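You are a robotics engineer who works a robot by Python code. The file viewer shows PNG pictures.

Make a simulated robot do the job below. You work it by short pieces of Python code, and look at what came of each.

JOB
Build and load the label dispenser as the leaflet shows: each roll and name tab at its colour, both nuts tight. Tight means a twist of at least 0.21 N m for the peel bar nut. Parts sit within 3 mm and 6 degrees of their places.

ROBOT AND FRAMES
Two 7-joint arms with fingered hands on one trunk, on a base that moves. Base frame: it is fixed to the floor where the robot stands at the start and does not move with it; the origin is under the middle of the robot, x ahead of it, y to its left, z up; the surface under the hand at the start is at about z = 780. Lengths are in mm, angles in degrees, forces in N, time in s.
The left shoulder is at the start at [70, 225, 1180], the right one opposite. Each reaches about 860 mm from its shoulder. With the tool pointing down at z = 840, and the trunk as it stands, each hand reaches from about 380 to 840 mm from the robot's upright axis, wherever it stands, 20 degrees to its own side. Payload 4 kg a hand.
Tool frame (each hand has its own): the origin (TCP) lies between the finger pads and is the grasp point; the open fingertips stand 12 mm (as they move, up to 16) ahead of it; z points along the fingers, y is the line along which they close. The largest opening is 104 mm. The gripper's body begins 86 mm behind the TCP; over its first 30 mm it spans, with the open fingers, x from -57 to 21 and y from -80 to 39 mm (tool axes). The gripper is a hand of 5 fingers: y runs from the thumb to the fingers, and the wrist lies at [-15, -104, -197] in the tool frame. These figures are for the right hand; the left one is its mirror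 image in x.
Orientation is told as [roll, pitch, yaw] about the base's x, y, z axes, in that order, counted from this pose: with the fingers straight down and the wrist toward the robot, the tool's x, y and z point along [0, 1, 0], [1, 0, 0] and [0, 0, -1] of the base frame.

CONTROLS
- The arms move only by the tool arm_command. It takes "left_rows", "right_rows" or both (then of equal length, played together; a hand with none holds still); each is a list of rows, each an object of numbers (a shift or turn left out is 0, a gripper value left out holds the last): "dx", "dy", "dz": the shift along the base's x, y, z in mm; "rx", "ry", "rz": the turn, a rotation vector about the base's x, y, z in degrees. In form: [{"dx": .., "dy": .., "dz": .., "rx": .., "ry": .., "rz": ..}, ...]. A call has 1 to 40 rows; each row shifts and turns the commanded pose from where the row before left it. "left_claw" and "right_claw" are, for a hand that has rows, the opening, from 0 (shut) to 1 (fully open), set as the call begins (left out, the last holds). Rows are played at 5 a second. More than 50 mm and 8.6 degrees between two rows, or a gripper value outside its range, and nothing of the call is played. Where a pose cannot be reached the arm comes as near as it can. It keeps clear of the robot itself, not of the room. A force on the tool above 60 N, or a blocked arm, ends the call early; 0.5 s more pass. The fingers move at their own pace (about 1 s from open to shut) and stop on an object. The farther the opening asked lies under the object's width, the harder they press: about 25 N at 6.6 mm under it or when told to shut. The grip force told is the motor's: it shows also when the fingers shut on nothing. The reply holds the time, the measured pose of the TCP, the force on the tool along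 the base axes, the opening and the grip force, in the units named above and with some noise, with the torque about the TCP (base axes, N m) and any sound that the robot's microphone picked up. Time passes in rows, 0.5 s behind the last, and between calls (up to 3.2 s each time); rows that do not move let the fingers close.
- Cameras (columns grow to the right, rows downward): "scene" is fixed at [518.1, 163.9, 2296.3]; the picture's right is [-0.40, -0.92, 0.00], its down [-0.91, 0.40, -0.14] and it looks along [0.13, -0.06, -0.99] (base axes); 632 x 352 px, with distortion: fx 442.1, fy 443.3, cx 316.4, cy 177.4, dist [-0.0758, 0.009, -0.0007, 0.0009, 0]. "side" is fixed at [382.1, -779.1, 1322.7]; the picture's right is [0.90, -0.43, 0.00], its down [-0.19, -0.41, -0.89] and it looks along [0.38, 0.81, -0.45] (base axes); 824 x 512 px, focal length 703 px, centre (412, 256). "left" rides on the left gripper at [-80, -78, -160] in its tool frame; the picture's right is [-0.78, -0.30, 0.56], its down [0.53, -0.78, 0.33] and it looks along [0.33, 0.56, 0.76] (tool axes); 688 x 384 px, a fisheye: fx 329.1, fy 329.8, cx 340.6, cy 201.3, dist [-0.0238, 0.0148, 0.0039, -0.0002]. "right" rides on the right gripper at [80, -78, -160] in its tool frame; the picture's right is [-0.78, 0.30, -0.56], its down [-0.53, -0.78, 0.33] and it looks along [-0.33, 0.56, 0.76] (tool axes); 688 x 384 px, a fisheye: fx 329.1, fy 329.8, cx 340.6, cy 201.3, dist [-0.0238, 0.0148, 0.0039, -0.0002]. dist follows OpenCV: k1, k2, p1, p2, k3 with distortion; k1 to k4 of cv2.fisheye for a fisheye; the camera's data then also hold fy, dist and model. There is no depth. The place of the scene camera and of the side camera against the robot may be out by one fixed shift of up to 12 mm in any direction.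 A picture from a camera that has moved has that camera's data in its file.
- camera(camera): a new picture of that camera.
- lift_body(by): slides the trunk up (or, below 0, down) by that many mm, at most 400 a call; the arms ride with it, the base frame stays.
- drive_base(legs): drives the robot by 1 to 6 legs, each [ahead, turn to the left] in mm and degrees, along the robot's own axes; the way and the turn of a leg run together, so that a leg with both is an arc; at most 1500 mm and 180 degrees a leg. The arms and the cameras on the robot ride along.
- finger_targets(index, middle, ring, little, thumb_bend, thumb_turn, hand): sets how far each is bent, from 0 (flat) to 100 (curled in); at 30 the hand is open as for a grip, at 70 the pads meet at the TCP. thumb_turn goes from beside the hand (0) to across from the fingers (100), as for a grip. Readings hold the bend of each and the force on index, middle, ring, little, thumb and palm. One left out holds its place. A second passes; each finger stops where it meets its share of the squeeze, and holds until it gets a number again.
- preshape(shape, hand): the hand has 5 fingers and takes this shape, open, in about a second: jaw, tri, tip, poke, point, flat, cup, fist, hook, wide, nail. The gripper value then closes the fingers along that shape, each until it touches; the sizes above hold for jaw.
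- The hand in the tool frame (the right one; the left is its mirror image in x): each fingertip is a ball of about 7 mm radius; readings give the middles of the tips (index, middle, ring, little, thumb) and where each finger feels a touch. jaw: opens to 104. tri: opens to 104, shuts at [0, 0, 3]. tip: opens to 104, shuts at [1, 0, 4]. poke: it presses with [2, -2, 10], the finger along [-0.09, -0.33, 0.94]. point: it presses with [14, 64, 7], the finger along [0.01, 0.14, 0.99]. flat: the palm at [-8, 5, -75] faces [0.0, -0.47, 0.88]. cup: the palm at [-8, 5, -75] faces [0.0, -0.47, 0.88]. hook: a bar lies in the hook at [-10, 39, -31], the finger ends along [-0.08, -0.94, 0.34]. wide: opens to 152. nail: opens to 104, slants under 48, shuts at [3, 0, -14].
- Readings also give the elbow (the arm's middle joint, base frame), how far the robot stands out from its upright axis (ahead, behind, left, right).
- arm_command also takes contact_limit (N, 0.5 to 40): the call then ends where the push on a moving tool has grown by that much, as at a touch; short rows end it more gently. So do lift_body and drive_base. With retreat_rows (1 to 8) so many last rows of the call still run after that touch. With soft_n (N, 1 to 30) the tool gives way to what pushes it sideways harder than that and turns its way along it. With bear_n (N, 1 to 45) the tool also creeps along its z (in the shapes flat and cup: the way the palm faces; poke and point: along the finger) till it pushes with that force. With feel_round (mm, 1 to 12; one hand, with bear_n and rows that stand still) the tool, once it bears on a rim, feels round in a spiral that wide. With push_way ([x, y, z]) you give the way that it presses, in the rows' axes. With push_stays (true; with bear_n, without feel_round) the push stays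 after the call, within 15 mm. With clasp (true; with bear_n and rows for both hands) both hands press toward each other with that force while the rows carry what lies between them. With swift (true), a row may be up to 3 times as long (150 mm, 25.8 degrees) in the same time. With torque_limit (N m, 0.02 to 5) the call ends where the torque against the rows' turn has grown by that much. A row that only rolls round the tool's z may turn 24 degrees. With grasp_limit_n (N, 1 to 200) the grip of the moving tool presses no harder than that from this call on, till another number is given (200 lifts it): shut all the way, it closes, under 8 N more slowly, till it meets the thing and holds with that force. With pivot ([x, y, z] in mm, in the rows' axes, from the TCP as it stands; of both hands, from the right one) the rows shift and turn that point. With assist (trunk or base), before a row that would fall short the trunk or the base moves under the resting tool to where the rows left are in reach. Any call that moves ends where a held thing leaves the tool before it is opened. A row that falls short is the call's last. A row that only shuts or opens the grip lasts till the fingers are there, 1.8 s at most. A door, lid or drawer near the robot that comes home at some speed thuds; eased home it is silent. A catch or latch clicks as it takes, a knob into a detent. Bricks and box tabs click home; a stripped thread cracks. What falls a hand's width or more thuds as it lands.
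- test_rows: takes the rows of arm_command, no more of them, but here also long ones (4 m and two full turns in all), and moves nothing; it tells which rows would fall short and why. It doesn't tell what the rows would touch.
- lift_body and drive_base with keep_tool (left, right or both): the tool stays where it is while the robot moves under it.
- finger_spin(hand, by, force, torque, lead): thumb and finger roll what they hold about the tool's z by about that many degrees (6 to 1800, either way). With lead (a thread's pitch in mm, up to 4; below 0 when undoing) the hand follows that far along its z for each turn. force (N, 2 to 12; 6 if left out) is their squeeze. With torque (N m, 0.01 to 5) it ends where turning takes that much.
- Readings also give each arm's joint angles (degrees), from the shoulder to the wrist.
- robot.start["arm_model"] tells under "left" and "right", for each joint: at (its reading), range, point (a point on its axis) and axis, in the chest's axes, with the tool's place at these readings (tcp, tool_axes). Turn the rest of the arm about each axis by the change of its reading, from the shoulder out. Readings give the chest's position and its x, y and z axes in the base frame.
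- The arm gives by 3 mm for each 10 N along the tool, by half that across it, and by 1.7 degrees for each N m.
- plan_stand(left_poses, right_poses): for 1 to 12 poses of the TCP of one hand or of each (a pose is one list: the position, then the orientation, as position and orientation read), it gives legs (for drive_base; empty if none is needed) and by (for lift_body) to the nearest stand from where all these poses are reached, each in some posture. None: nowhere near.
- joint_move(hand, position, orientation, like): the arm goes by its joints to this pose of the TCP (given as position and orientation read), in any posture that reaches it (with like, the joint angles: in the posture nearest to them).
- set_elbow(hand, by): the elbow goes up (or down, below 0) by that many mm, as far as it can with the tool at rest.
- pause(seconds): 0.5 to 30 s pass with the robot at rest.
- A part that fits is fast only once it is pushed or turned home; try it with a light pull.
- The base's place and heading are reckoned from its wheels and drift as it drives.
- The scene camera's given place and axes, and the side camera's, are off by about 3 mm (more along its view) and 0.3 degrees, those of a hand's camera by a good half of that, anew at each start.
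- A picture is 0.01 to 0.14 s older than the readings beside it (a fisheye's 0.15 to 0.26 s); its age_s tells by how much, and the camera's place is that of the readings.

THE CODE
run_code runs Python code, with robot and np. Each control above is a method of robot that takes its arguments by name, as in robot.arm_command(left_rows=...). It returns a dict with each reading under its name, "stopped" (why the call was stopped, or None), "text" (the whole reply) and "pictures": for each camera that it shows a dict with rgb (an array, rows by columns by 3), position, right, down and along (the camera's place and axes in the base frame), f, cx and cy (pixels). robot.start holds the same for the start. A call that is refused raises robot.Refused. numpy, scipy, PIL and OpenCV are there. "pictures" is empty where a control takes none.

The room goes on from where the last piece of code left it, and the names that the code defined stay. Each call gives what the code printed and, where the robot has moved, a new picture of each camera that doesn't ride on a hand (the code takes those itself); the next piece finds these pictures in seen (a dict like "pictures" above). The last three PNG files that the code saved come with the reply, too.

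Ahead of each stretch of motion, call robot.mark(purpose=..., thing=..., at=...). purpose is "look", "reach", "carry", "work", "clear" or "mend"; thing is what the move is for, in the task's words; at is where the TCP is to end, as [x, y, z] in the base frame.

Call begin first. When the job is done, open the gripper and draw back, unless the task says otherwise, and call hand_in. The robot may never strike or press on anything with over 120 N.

Request:
begin()

```text
The code runs in /workdir/runs/start0.
time_s: 0.0
left_position: [528.6, 295.2, 1089.0]
left_orientation: [0.0, 0.1, 0.0]
left_ft_force: [-0.8, 0.1, 0.3]
left_moment: [-0.02, 0.04, 0.01]
left_grip_width: 103.7
left_grip_force: 0.1
left_shape: jaw
left_bend: [30.0, 30.0, 30.0, 30.0, 30.0, 97.0]
left_finger forces: [0.0, 0.0, 0.0, 0.0, 0.1, 0.0]
left_fingertips: [[-6.5, 57.9, 3.5], [10.8, 59.2, 4.8], [27.9, 60.2, -0.2], [43.2, 57.3, -18.6], [-0.5, -59.4, 2.6]]
left_joint angles: [51.8, 39.4, -12.7, 114.8, 46.1, -114.7, 27.6]
left_elbow: [283.4, 429.0, 1033.3]
right_position: [492.5, -122.9, 1124.1]
right_orientation: [0.0, 0.1, 0.0]
right_ft_force: [0.9, 0.1, 0.7]
right_moment: [0.02, 0.0, 0.02]
right_grip_width: 103.7
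right_grip_force: 0.0
right_shape: jaw
right_bend: [30.0, 30.0, 30.0, 30.0, 30.0, 97.0]
right_finger forces: [0.0, 0.1, 0.1, 0.0, 0.0, 0.1]
right_fingertips: [[6.3, 58.7, 3.4], [-10.9, 58.0, 4.6], [-28.1, 59.2, 0.1], [-42.3, 56.7, -19.0], [-0.3, -59.0, 2.4]]
right_joint angles: [84.9, 35.7, -55.6, 119.0, 62.8, -110.4, 68.0]
right_elbow: [345.0, -402.2, 1166.2]
trunk travel left (down, up): [-675.0, 265.0]
robot x, y, heading: [-2.9, -0.4, 0.1]
stands out: [604.0, 270.0, 509.0, 481.0]
chest position: [0.6, -0.7, 1180.1]
chest axes: [[1.0, 0.0, -0.0002], [0.0, 1.0, -0.0001], [0.0002, 0.0001, 1.0]]
at 0 s; pictures: scene, side
```

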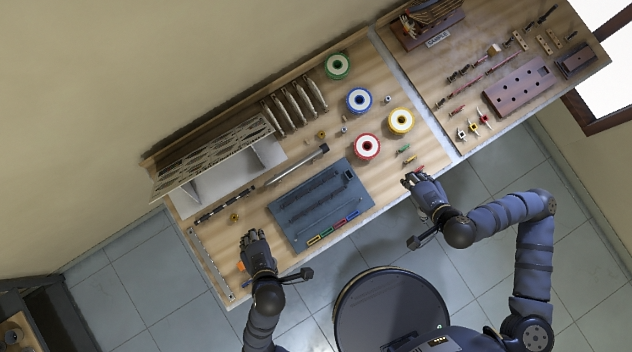

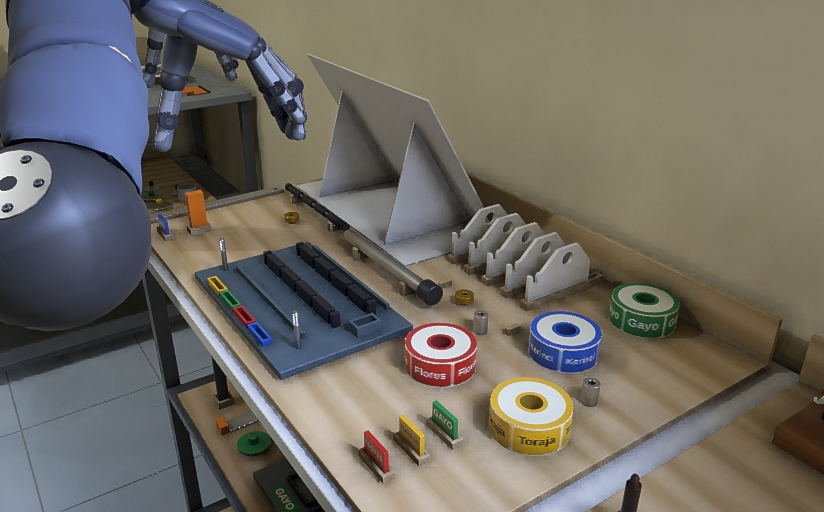

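```python
from PIL import Image
import cv2, json
print(robot.start.keys())
P={}
for c in ['scene','side','left','right']:
    r=robot.camera(camera=c)
    P[c]=r['pictures'][c]
    print(c,{k:v for k,v in P[c].items() if k!='rgb'})
def up(img,s,name,box=None):
    if box is not None: img=img[box[1]:box[3],box[0]:box[2]]
    Image.fromarray(cv2.resize(img,None,fx=s,fy=s,interpolation=cv2.INTER_CUBIC)).save(name)
up(P['left']['rgb'],2,'l.png');up(P['right']['rgb'],2,'r.png');up(P['scene']['rgb'],4,'s.png',(130,0,480,320))
print(robot.start['arm_model'])
```

```text
dict_keys(['stopped', 'text', 'time_s', 'left_position', 'left_orientation', 'left_ft_force', 'left_moment', 'left_grip_width', 'left_grip_force', 'left_shape', 'left_bend', 'left_finger forces', 'left_fingertips', 'left_joint angles', 'left_elbow', 'right_position', 'right_orientation', 'right_ft_force', 'right_moment', 'right_grip_width', 'right_grip_force', 'right_shape', 'right_bend', 'right_finger forces', 'right_fingertips', 'right_joint angles', 'right_elbow', 'trunk travel left (down, up)', 'robot x, y, heading', 'stands out', 'chest position', 'chest axes', 'pictures', 'arm_model'])
scene {'position': array([ 518.1,  163.9, 2296.3]), 'right': array([-0.4005, -0.9163,  0.    ]), 'down': array([-0.9075,  0.3966, -0.1386]), 'along': array([ 0.127 , -0.0555, -0.9903]), 'f': 442.1, 'cx': 316.4, 'cy': 177.4, 'fy': 443.3, 'dist': array([-0.0758,  0.009 , -0.0007,  0.0009,  0.    ]), 'model': 'radial', 'age_s': 0.028}
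side {'position': array([ 382.1, -779.1, 1322.7]), 'right': array([ 0.9028, -0.4301,  0.    ]), 'down': array([-0.1943, -0.4078, -0.8922]), 'along': array([ 0.3837,  0.8054, -0.4517]), 'f': 703.4, 'cx': 412.0, 'cy': 256.0, 'age_s': 0.03}
left {'position': array([ 451. ,  215.1, 1248.5]), 'right': array([-0.2964, -0.7756, -0.5573]), 'down': array([-0.777 ,  0.5352, -0.3315]), 'along': array([ 0.5553,  0.3348, -0.7613]), 'f': 329.1, 'cx': 340.6, 'cy': 201.3, 'fy': 329.8, 'dist': array([-0.0238,  0.0148,  0.0039, -0.0002]), 'model': 'fisheye', 'age_s': 0.22}
right {'position': array([ 413.7,  -44.5, 1284.5]), 'right': array([ 0.2971, -0.776 ,  0.5565]), 'down': array([-0.7769, -0.5352, -0.3316]), 'along': array([ 0.5551, -0.3338, -0.7618]), 'f': 329.1, 'cx': 340.6, 'cy': 201.3, 'fy': 329.8, 'dist': array([-0.0238,  0.0148,  0.0039, -0.0002]), 'model': 'fisheye', 'age_s': 0.223}
{'left': {'at': [51.8, 39.36, -12.73, 114.8, 46.08, -114.69, 27.62], 'range': [[-66.0, 170.0], [-23.0, 147.0], [-147.0, 147.0], [2.0, 144.0], [-164.0, 164.0], [-115.0, 115.0], [-172.0, 172.0]], 'point': [[69.8, 154.9, 0.1], [69.8, 224.9, 0.1], [129.9, 287.7, -47.2], [284.6, 430.8, -144.0], [340.5, 399.2, -65.9], [423.2, 310.5, 106.6], [456.3, 310.5, 62.6]], 'axis': [[0.0, -1.0, -0.0001], [0.6183, 0.0, 0.7859], [-0.6076, -0.6343, 0.478], [0.35, -0.7541, -0.5557], [-0.3923, 0.4207, -0.818], [-0.3699, -0.8864, -0.2784], [-0.6013, 0.0, 0.799]], 'slides': [False, False, False, False, False, False, False], 'tcp': [527.5, 295.5, -90.7], 'tool_axes': [[-0.0005, 1.0, -0.0004], [1.0, 0.0005, -0.0006], [-0.0006, -0.0004, -1.0]]}, 'right': {'at': [84.93, 35.72, -55.65, 118.96, 62.77, -110.35, 67.99], 'range': [[-66.0, 170.0], [-23.0, 147.0], [-147.0, 147.0], [2.0, 144.0], [-164.0, 164.0], [-115.0, 115.0], [-172.0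, 172.0]], 'point': [[69.8, -155.1, 0.1], [69.8, -225.1, 0.1], [149.8, -282.9, -7.0], [347.3, -404.3, -13.2], [373.7, -321.8, 39.1], [388.9, -138.6, 142.3], [421.9, -138.6, 98.3]], 'axis': [[0.0, -1.0, -0.0001], [-0.0882, 0.0001, -0.9961], [0.8087, -0.5838, -0.0717], [-0.2553, -0.4582, 0.8514], [0.072, 0.8691, 0.4893], [0.7405, -0.3753, 0.5575], [0.6014, -0.0002, -0.7989]], 'slides': [False, False, False, False, False, False, False], 'tcp': [493.2, -123.6, -55.0], 'tool_axes': [[0.0005, 1.0, 0.0002], [1.0, -0.0005, -0.0005], [-0.0005, 0.0002, -1.0]]}}
at 0 s; pictures: l.png, r.png, s.png
```

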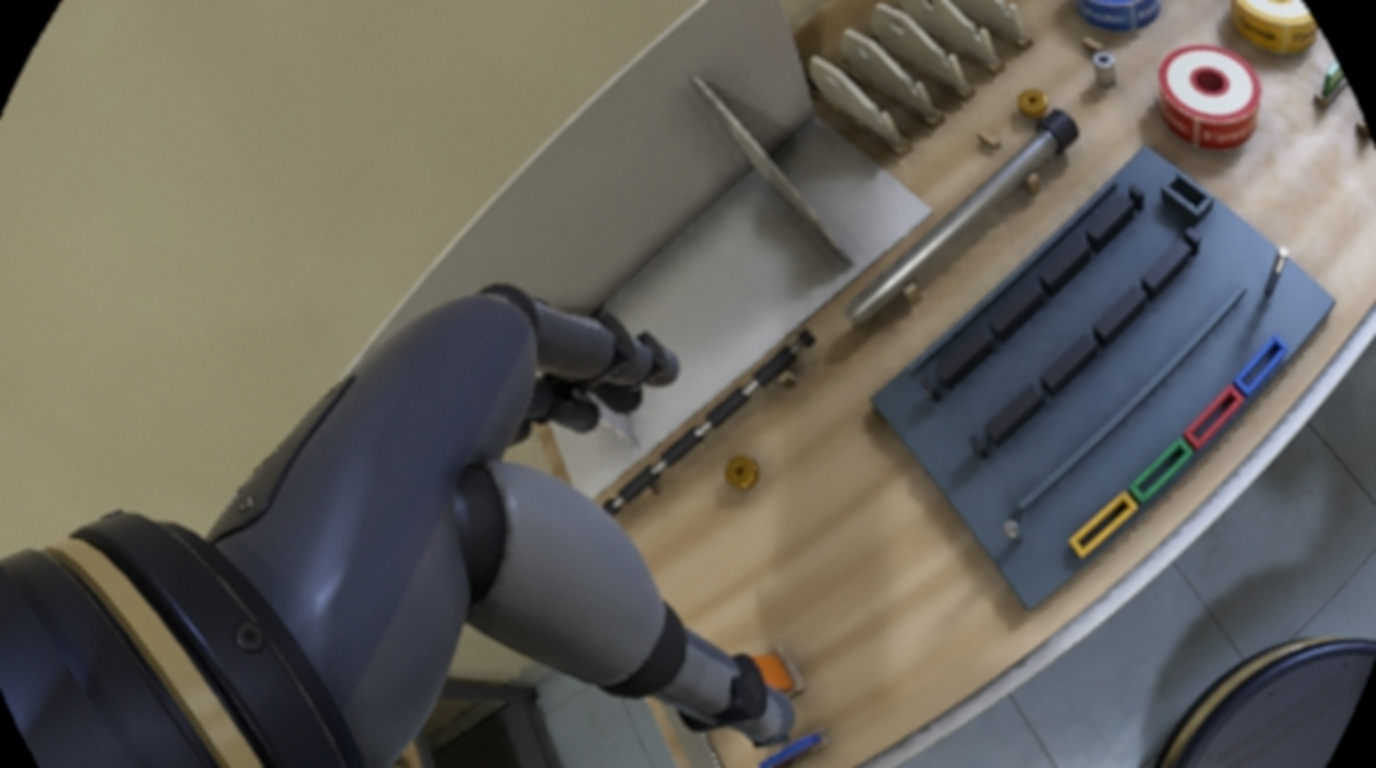

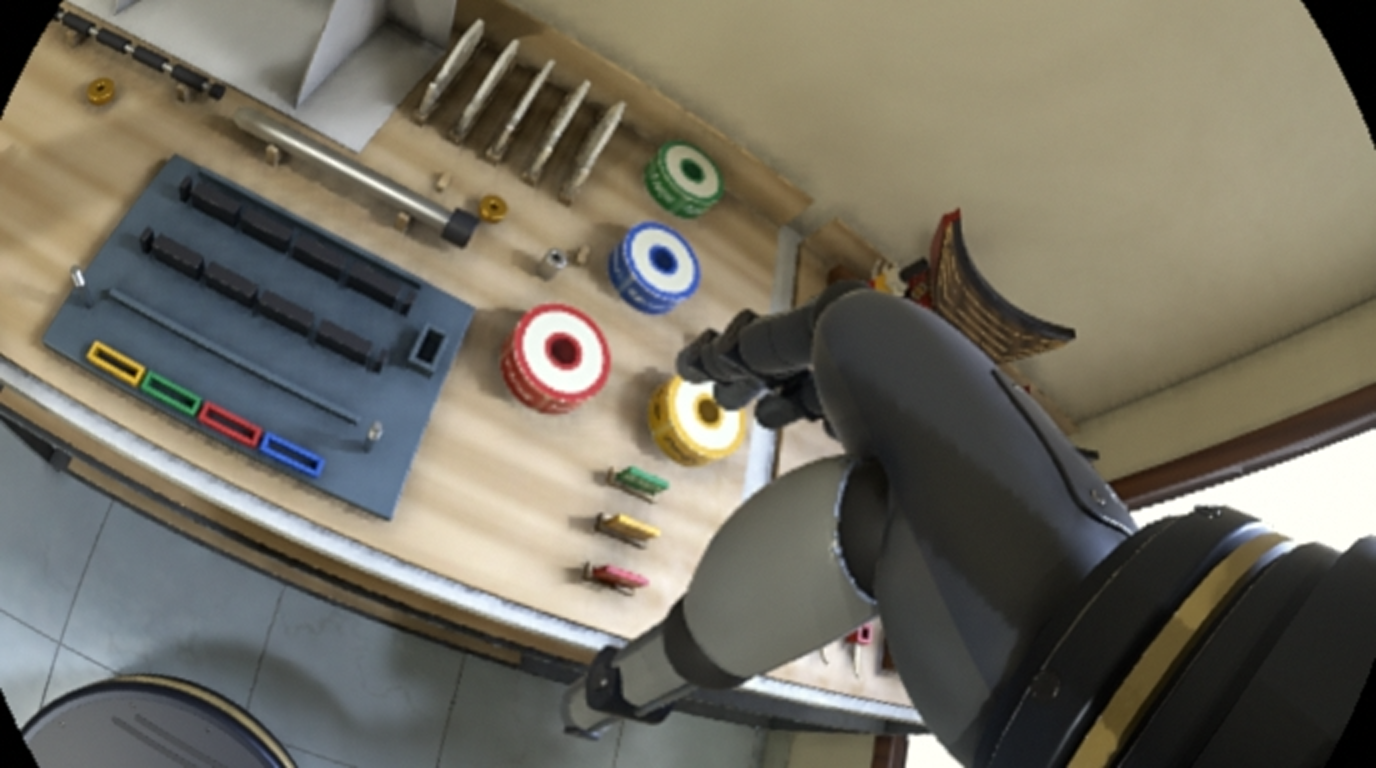

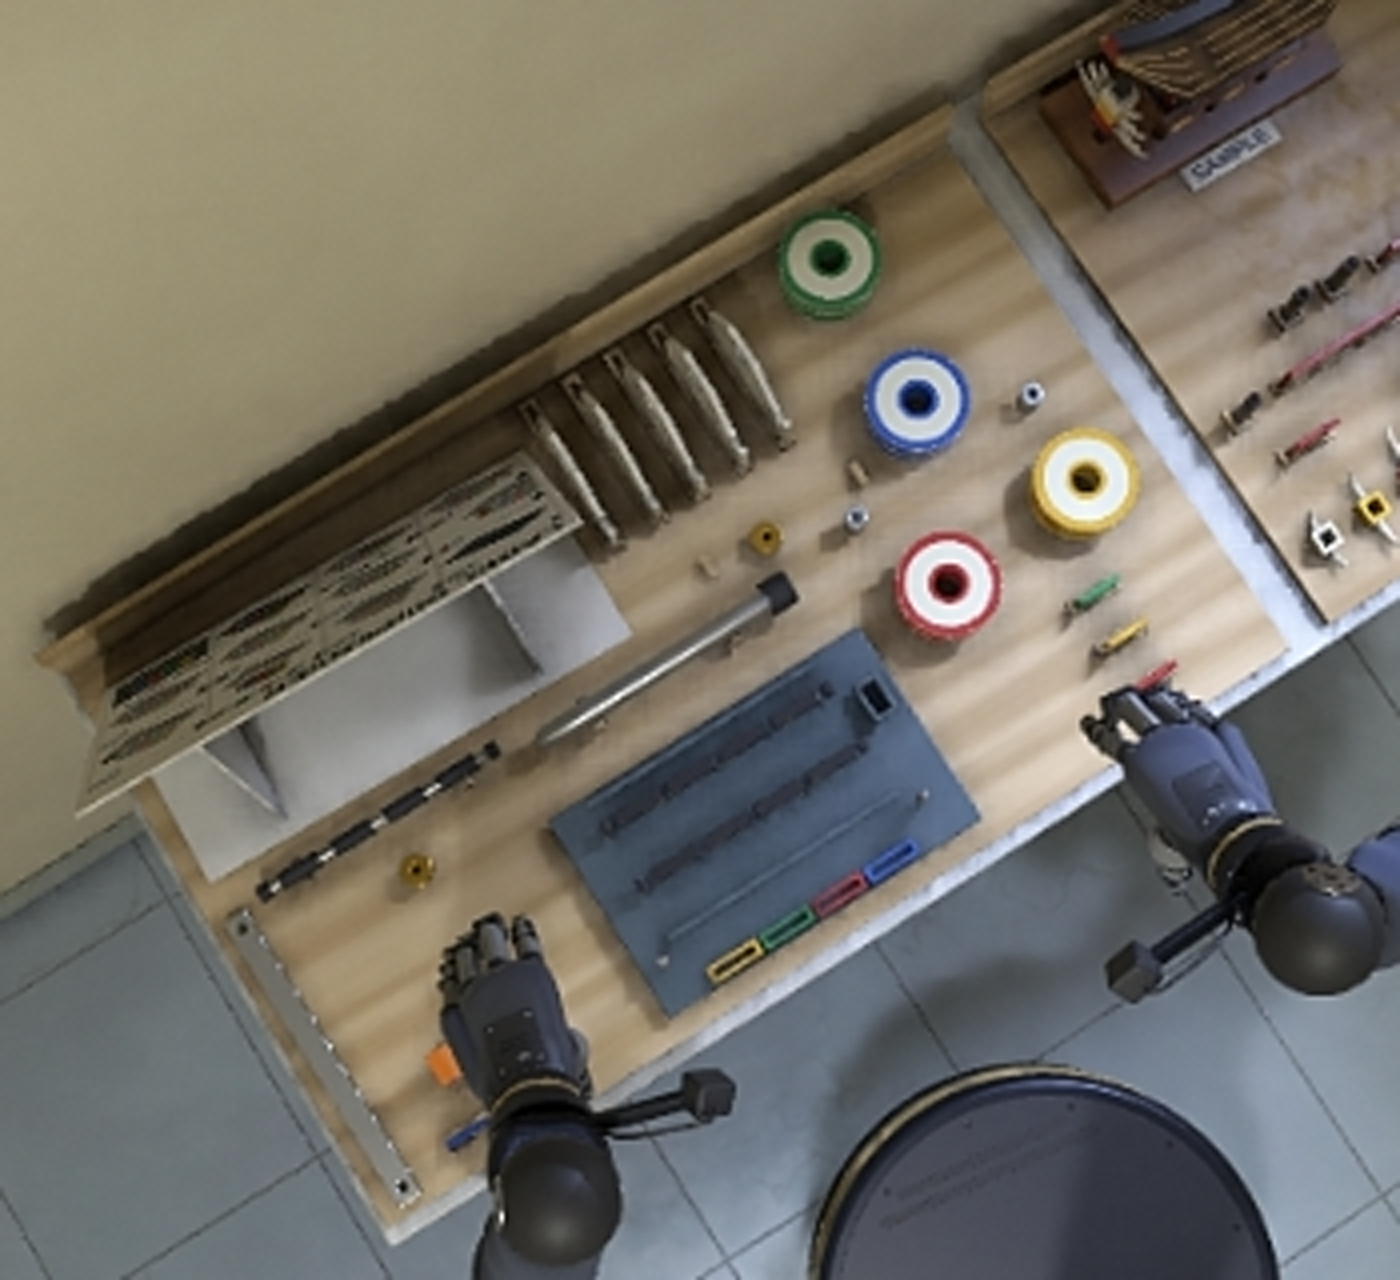

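```python
import numpy as np
from scipy.spatial.transform import Rotation as Rot
np.set_printoptions(precision=2,suppress=True,linewidth=160)
def camR(c): 
    R=np.array([c['right'],c['down'],c['along']],float); u,s,vt=np.linalg.svd(R); return u@vt
def proj(c,X):
    X=np.atleast_2d(np.array(X,float)); q=(X-c['position'])@camR(c).T
    fy=c.get('fy',c['f']); m=c.get('model')
    if m=='fisheye':
        r=np.hypot(q[:,0],q[:,1]); th=np.arctan2(r,q[:,2]); k=c['dist']
        td=th*(1+k[0]*th**2+k[1]*th**4+k[2]*th**6+k[3]*th**8)
        s=td/np.maximum(r,1e-9); x=q[:,0]*s;y=q[:,1]*s
    else:
        x=q[:,0]/q[:,2];y=q[:,1]/q[:,2]
        if m=='radial':
            k1,k2,p1,p2,k3=c['dist'];r2=x*x+y*y;d=1+k1*r2+k2*r2**2+k3*r2**3
            x,y=x*d+2*p1*x*y+p2*(r2+2*x*x),y*d+p1*(r2+2*y*y)+2*p2*x*y
    return np.c_[c['f']*x+c['cx'],fy*y+c['cy']]
def ray(c,uv):
    u,v=uv; fy=c.get('fy',c['f']); x=(u-c['cx'])/c['f'];y=(v-c['cy'])/fy; m=c.get('model')
    if m=='fisheye':
        td=np.hypot(x,y);k=c['dist'];th=td
        for i in range(20):
            f=th*(1+k[0]*th**2+k[1]*th**4+k[2]*th**6+k[3]*th**8)-td
            th-=f/(1+3*k[0]*th**2+5*k[1]*th**4+7*k[2]*th**6+9*k[3]*th**8)
        d=np.array([x/max(td,1e-9)*np.sin(th),y/max(td,1e-9)*np.sin(th),np.cos(th)])
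    else:
        if m=='radial':
            k1,k2,p1,p2,k3=c['dist'];x0,y0=x,y
            for i in range(20):
                r2=x*x+y*y;d=1+k1*r2+k2*r2**2+k3*r2**3
                x,y=(x0-2*p1*x*y-p2*(r2+2*x*x))/d,(y0-p1*(r2+2*y*y)-2*p2*x*y)/d
        d=np.array([x,y,1.]);d/=np.linalg.norm(d)
    return d@camR(c)
def onz(c,uv,z):
    d=ray(c,uv);p=np.array(c['position']);return p+d*(z-p[2])/d[2]
def onax(c,uv,ax,val):
    d=ray(c,uv);p=np.array(c['position']);return p+d*(val-p[ax])/d[ax]
def tri(*obs):
    A=np.zeros((3,3));b=np.zeros(3)
    for c,uv in obs:
        d=ray(c,uv);M=np.eye(3)-np.outer(d,d);A+=M;b+=M@c['position']
    X=np.linalg.solve(A,b)
    return X,[float(np.linalg.norm(proj(c,X)[0]-uv)) for c,uv in obs]
def avgpic(name,n=8):
    acc=[]
    for i in range(n):
        p=robot.camera(camera=name)['pictures'][name];acc.append(p)
    c=dict(acc[-1]);c['rgb']=np.mean([a['rgb'].astype(float) for a in acc],0).round().astype(np.uint8)
    for k in ['position','right','down','along']: c[k]=np.mean([a[k] for a in acc],0)
    return c
def warp(c,o,ex,ey,w,h,s):
    # image of plane: origin o top-left, ex right, ey down, size w,h mm; s px per mm
    W,H=int(w*s),int(h*s);uu,vv=np.meshgrid((np.arange(W)+.5)/s,(np.arange(H)+.5)/s)
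    X=np.array(o,float)+uu.reshape(-1,1)*np.array(ex,float)+vv.reshape(-1,1)*np.array(ey,float)
    p=proj(c,X).astype(np.float32)
    return cv2.remap(c['rgb'],p[:,0].reshape(H,W),p[:,1].reshape(H,W),cv2.INTER_CUBIC)
def save(img,name): Image.fromarray(img).save(name)
def top(c,x0,x1,y0,y1,z,s,grid=50):
    img=warp(c,[x1,y1,z],[0,-1,0],[-1,0,0],y1-y0,x1-x0,s).copy()
    if grid:
        ov=img.copy()
        for x in np.arange(np.ceil(x0/grid)*grid,x1,grid):
            v=int((x1-x)*s);cv2.line(ov,(0,v),(img.shape[1],v),(0,255,255),1);cv2.putText(img,str(int(x)),(2,v-2),0,0.4,(255,255,255),1);cv2.putText(ov,str(int(x)),(2,v-2),0,0.4,(255,255,255),1)
        for y in np.arange(np.ceil(y0/grid)*grid,y1,grid):
            u=int((y1-y)*s);cv2.line(ov,(u,0),(u,img.shape[0]),(0,255,255),1);cv2.putText(img,str(int(y)),(u+2,12),0,0.4,(255,255,255),1);cv2.putText(ov,str(int(y)),(u+2,12),0,0.4,(255,255,255),1)
        img=(img*.7+ov*.3).astype(np.uint8)
    return img
S0={n:avgpic(n) for n in ['scene','side','left','right']}
save(top(S0['scene'],350,1050,-400,560,780,1.6),'a.png')
up(S0['side']['rgb'],2.5,'b.png',(140,30,720,500))
up(S0['scene']['rgb'],9,'c.png',(140,100,300,230))
print(robot.camera(camera='scene')['text'])
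```

```text
taken
at 0 s; pictures: a.png, b.png, c.png
```

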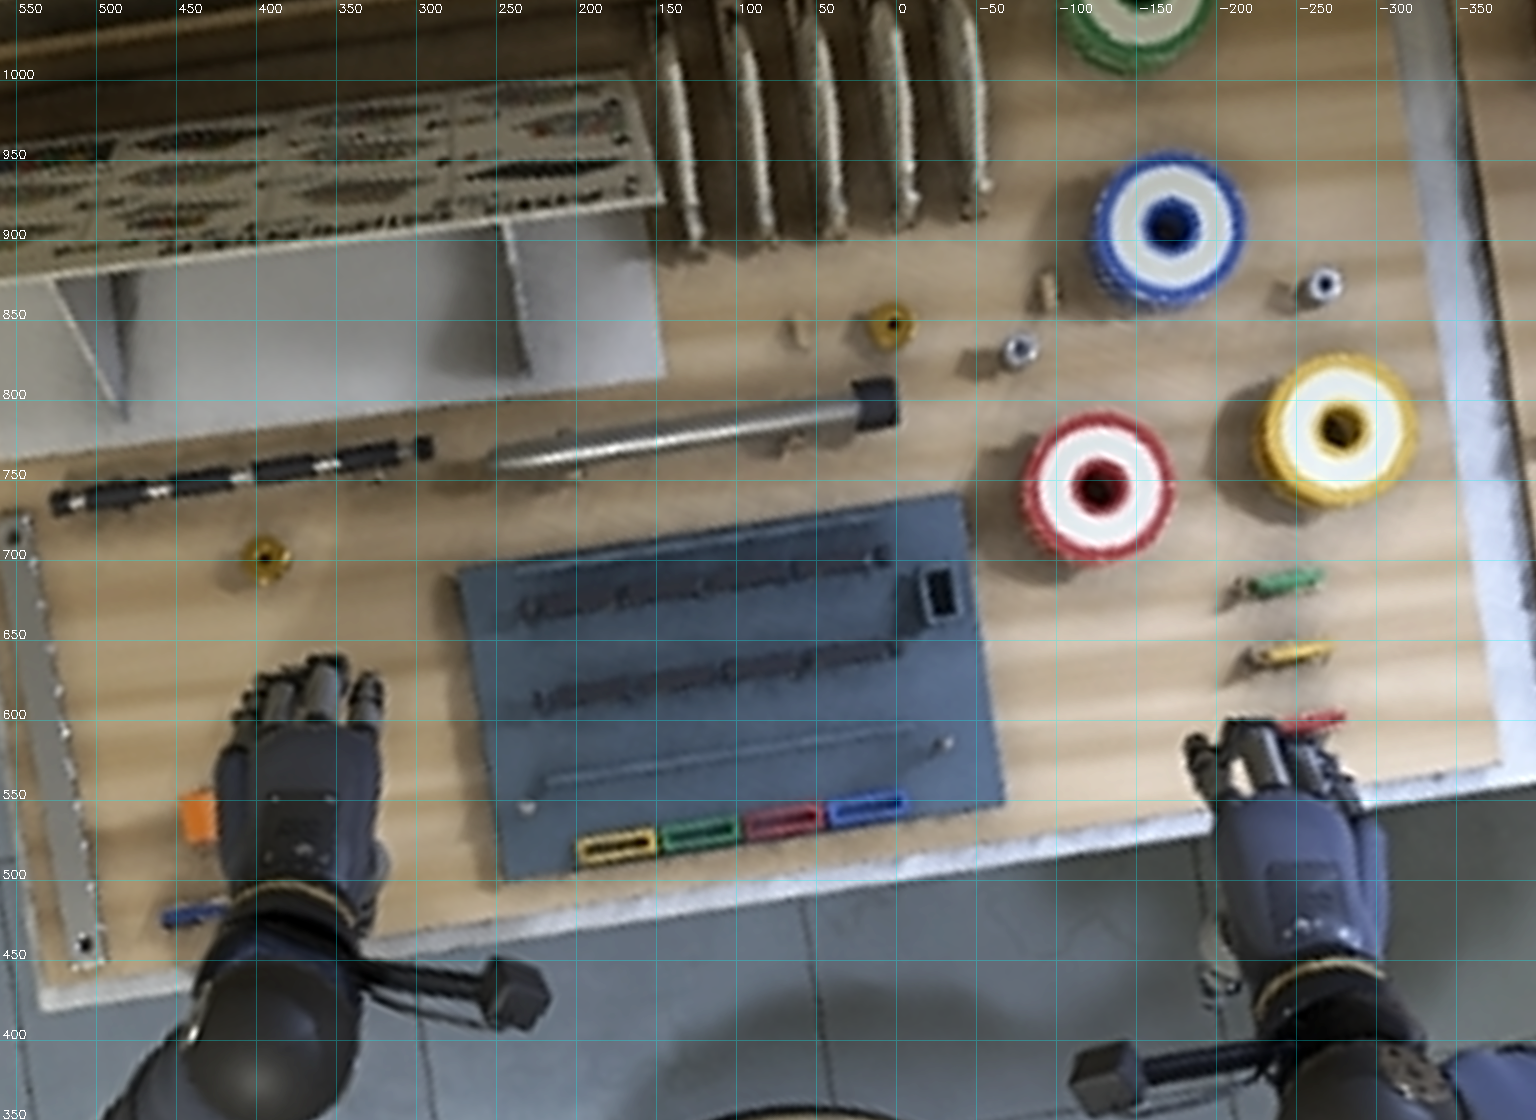

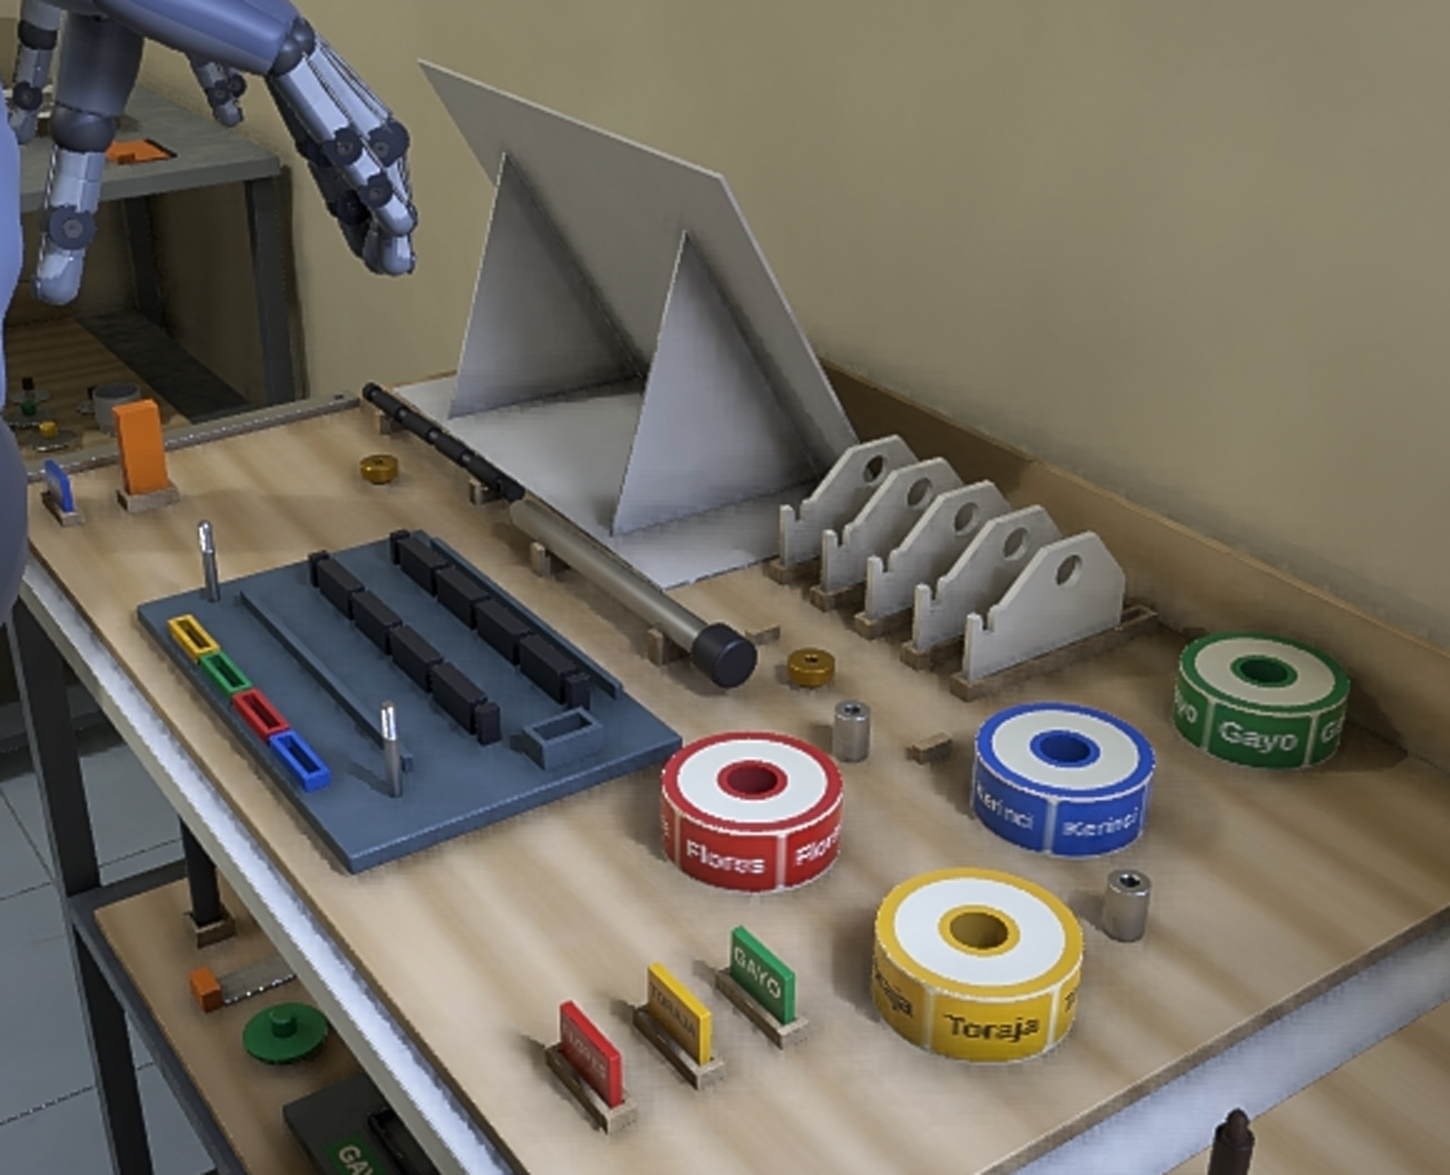

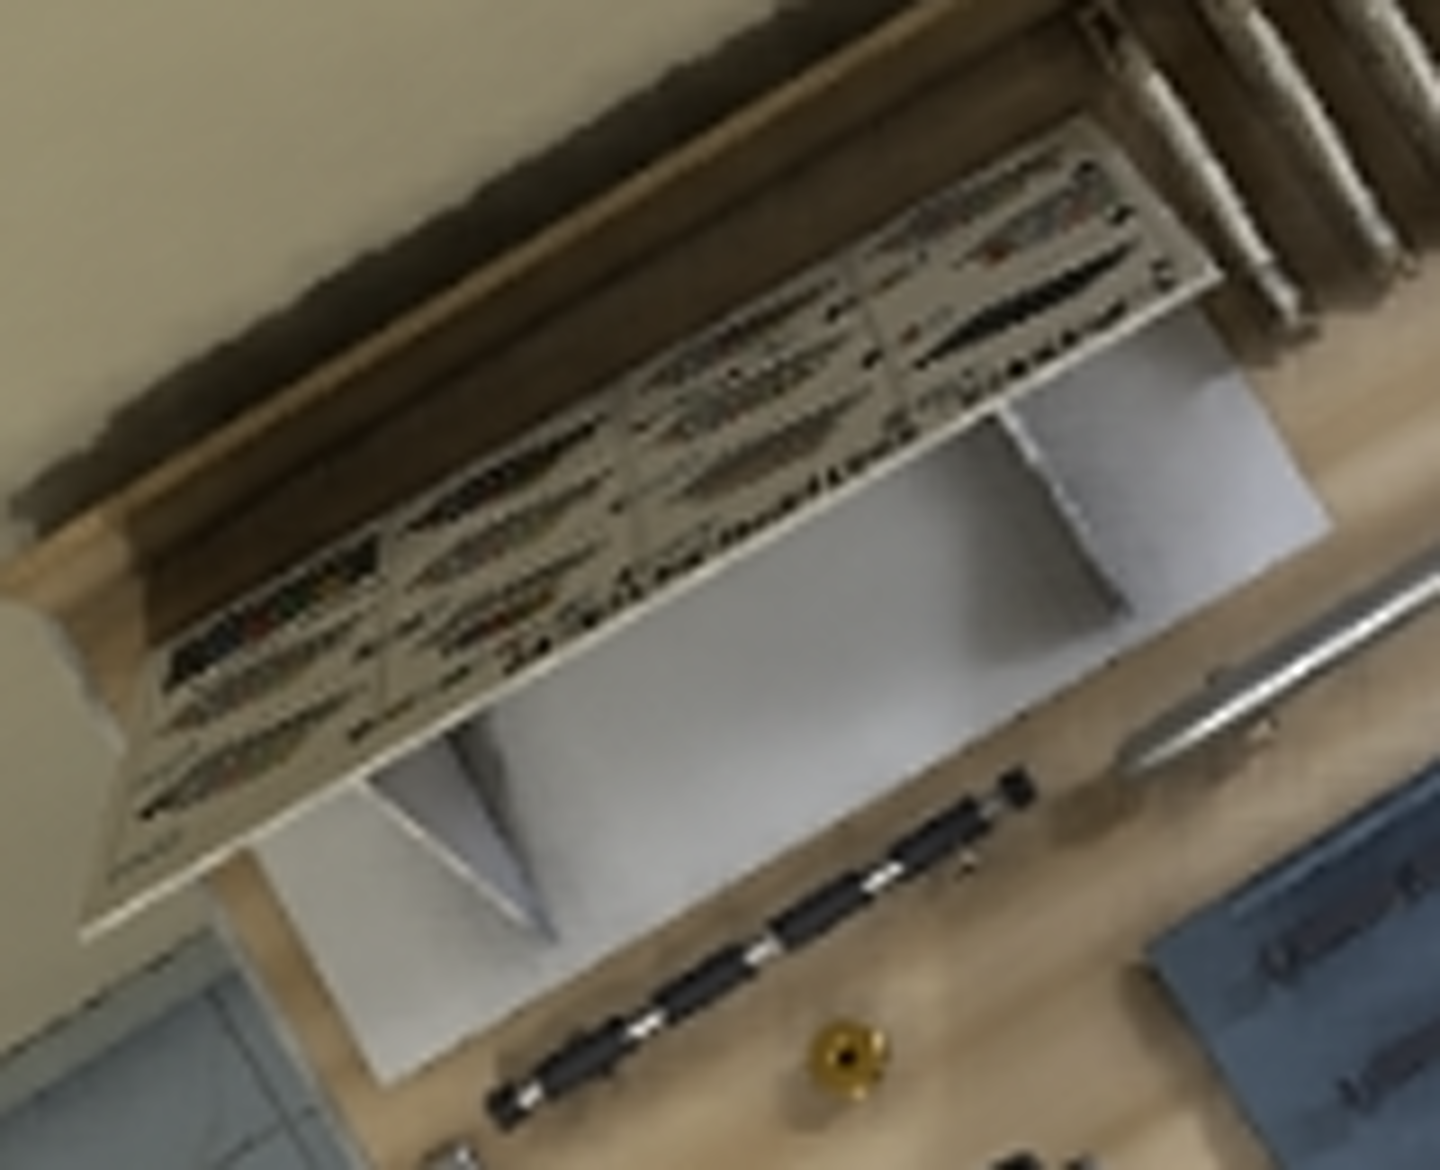

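```python
sc,sd,cl,cr=S0['scene'],S0['side'],S0['left'],S0['right']
def un(p,s,o): return ((p[0]+.5)/s-.5+o[0],(p[1]+.5)/s-.5+o[1])
TL=tri((sc,un((85,935),9,(140,100))),(sd,un((418,61),2.5,(140,30))));print(TL)
TR=tri((sc,un((1220,270),9,(140,100))),(sd,un((722,177),2.5,(140,30))));print(TR)
for p in [(1080,118),(150,650),(1335,525),(385,1085)]: print(onz(sc,un(p,9,(140,100)),783))
# base plate corners
print(tri((sc,un((670,1018),4,(130,0))),(sd,un((137,607),2.5,(140,30))),(cl,un((1030,606),2,(0,0))),(cr,un((44,343),2,(0,0)))))
print(tri((sc,un((980,815),4,(130,0))),(sd,un((352,860),2.5,(140,30))),(cl,un((1335,300),2,(0,0))),(cr,un((391,517),2,(0,0)))))
print(tri((sc,un((858,628),4,(130,0))),(sd,un((684,738),2.5,(140,30))),(cl,un((1146,148),2,(0,0))),(cr,un((476,307),2,(0,0)))))
# backboard top, ends
for p in [(38,655),(950,103)]:
    for z in [780,860]: print(z,onz(sc,un(p,4,(130,0)),z))
print(tri((sc,un((950,103),4,(130,0))),(sd,(781,318)),(cr,un((812,202),2,(0,0)))))
# wall floor line
for p in [(0,920),(130,845)]:
    print(onz(sc,un(p,4,(130,0)),0))
print(onz(sc,(60,270),0),onz(sc,(165,208),0))
```

```text
(array([ 797.42,  560.62, 1057.23]), [0.6055831911498121, 0.8923189239124573])
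(array([ 851.46,  147.99, 1056.32]), [0.15330789721324667, 0.29534222642518043])
[1004.09  171.1   783.  ]
[954.76 585.06 783.  ]
[814.53 142.62 783.  ]
[761.22 560.94 783.  ]
(array([490.3 , 237.54, 802.38]), [3.0106421201345106, 1.9546627172437794, 3.977364722117198, 4.798979543518892])
(array([538.21, -70.95, 802.01]), [3.748634256206886, 1.5767068911409619, 5.369102476469279, 4.431044662906084])
(array([731.07, -42.91, 800.63]), [2.753822501159779, 3.529613117124796, 5.266199317460531, 2.5413770347561497])
780 [1008.32  631.81  780.  ]
860 [982.46 607.13 860.  ]
780 [1153.16 -316.79  780.  ]
860 [1119.65 -291.43  860.  ]
(array([1121.14, -300.42,  850.22]), [1.8367384517675227, 4.161919659905182, 3.5718250871516943])
[ 951.88 1042.9     0.  ]
[974.5  847.65   0.  ]
[ 902.83 1466.19    0.  ] [982.46 828.12   0.  ]
at 0 s; pictures: none, as the robot has not moved
```

```python
from scipy.optimize import least_squares
AM=robot.start['arm_model']
R0=np.array([[0,1,0],[1,0,0],[0,0,-1.]]).T
def ori2R(o): return Rot.from_euler('xyz',o,degrees=True).as_matrix()@R0
def R2ori(R): return Rot.from_matrix(R@R0.T).as_euler('xyz',degrees=True)
def fk(h,q):
    m=AM[h];R=np.eye(3);t=np.zeros(3);pts=[]
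    for i in range(7):
        a=np.array(m['axis'][i]);a=a/np.linalg.norm(a);p=np.array(m['point'][i])
        pts.append(R@p+t)
        Ri=Rot.from_rotvec(a*np.radians(q[i]-m['at'][i])).as_matrix()
        t=R@(p-Ri@p)+t;R=R@Ri
    return R@np.array(m['tcp'])+t,R@np.array(m['tool_axes']).T,np.array(pts)
for h in ['left','right']:
    p,R,pts=fk(h,AM[h]['at']);print(p,np.linalg.norm(pts[3]-pts[1]),np.linalg.norm(pts[5]-pts[3]),(pts[5]-p)@R)
up(cr['rgb'],4,'a.png',(0,20,360,280))
up(cl['rgb'],4,'b.png',(330,0,688,384))
up(sd['rgb'],6,'c.png',(185,215,425,385))
```

```text
[527.5 295.5 -90.7] 330.6034785055959 310.61617794313287 [  14.97 -104.41 -197.24]
[ 493.2 -123.6  -55. ] 330.59912280585377 310.6562408837138 [ -15.01 -104.39 -197.25]
at 0 s; pictures: a.png, b.png, c.png
```

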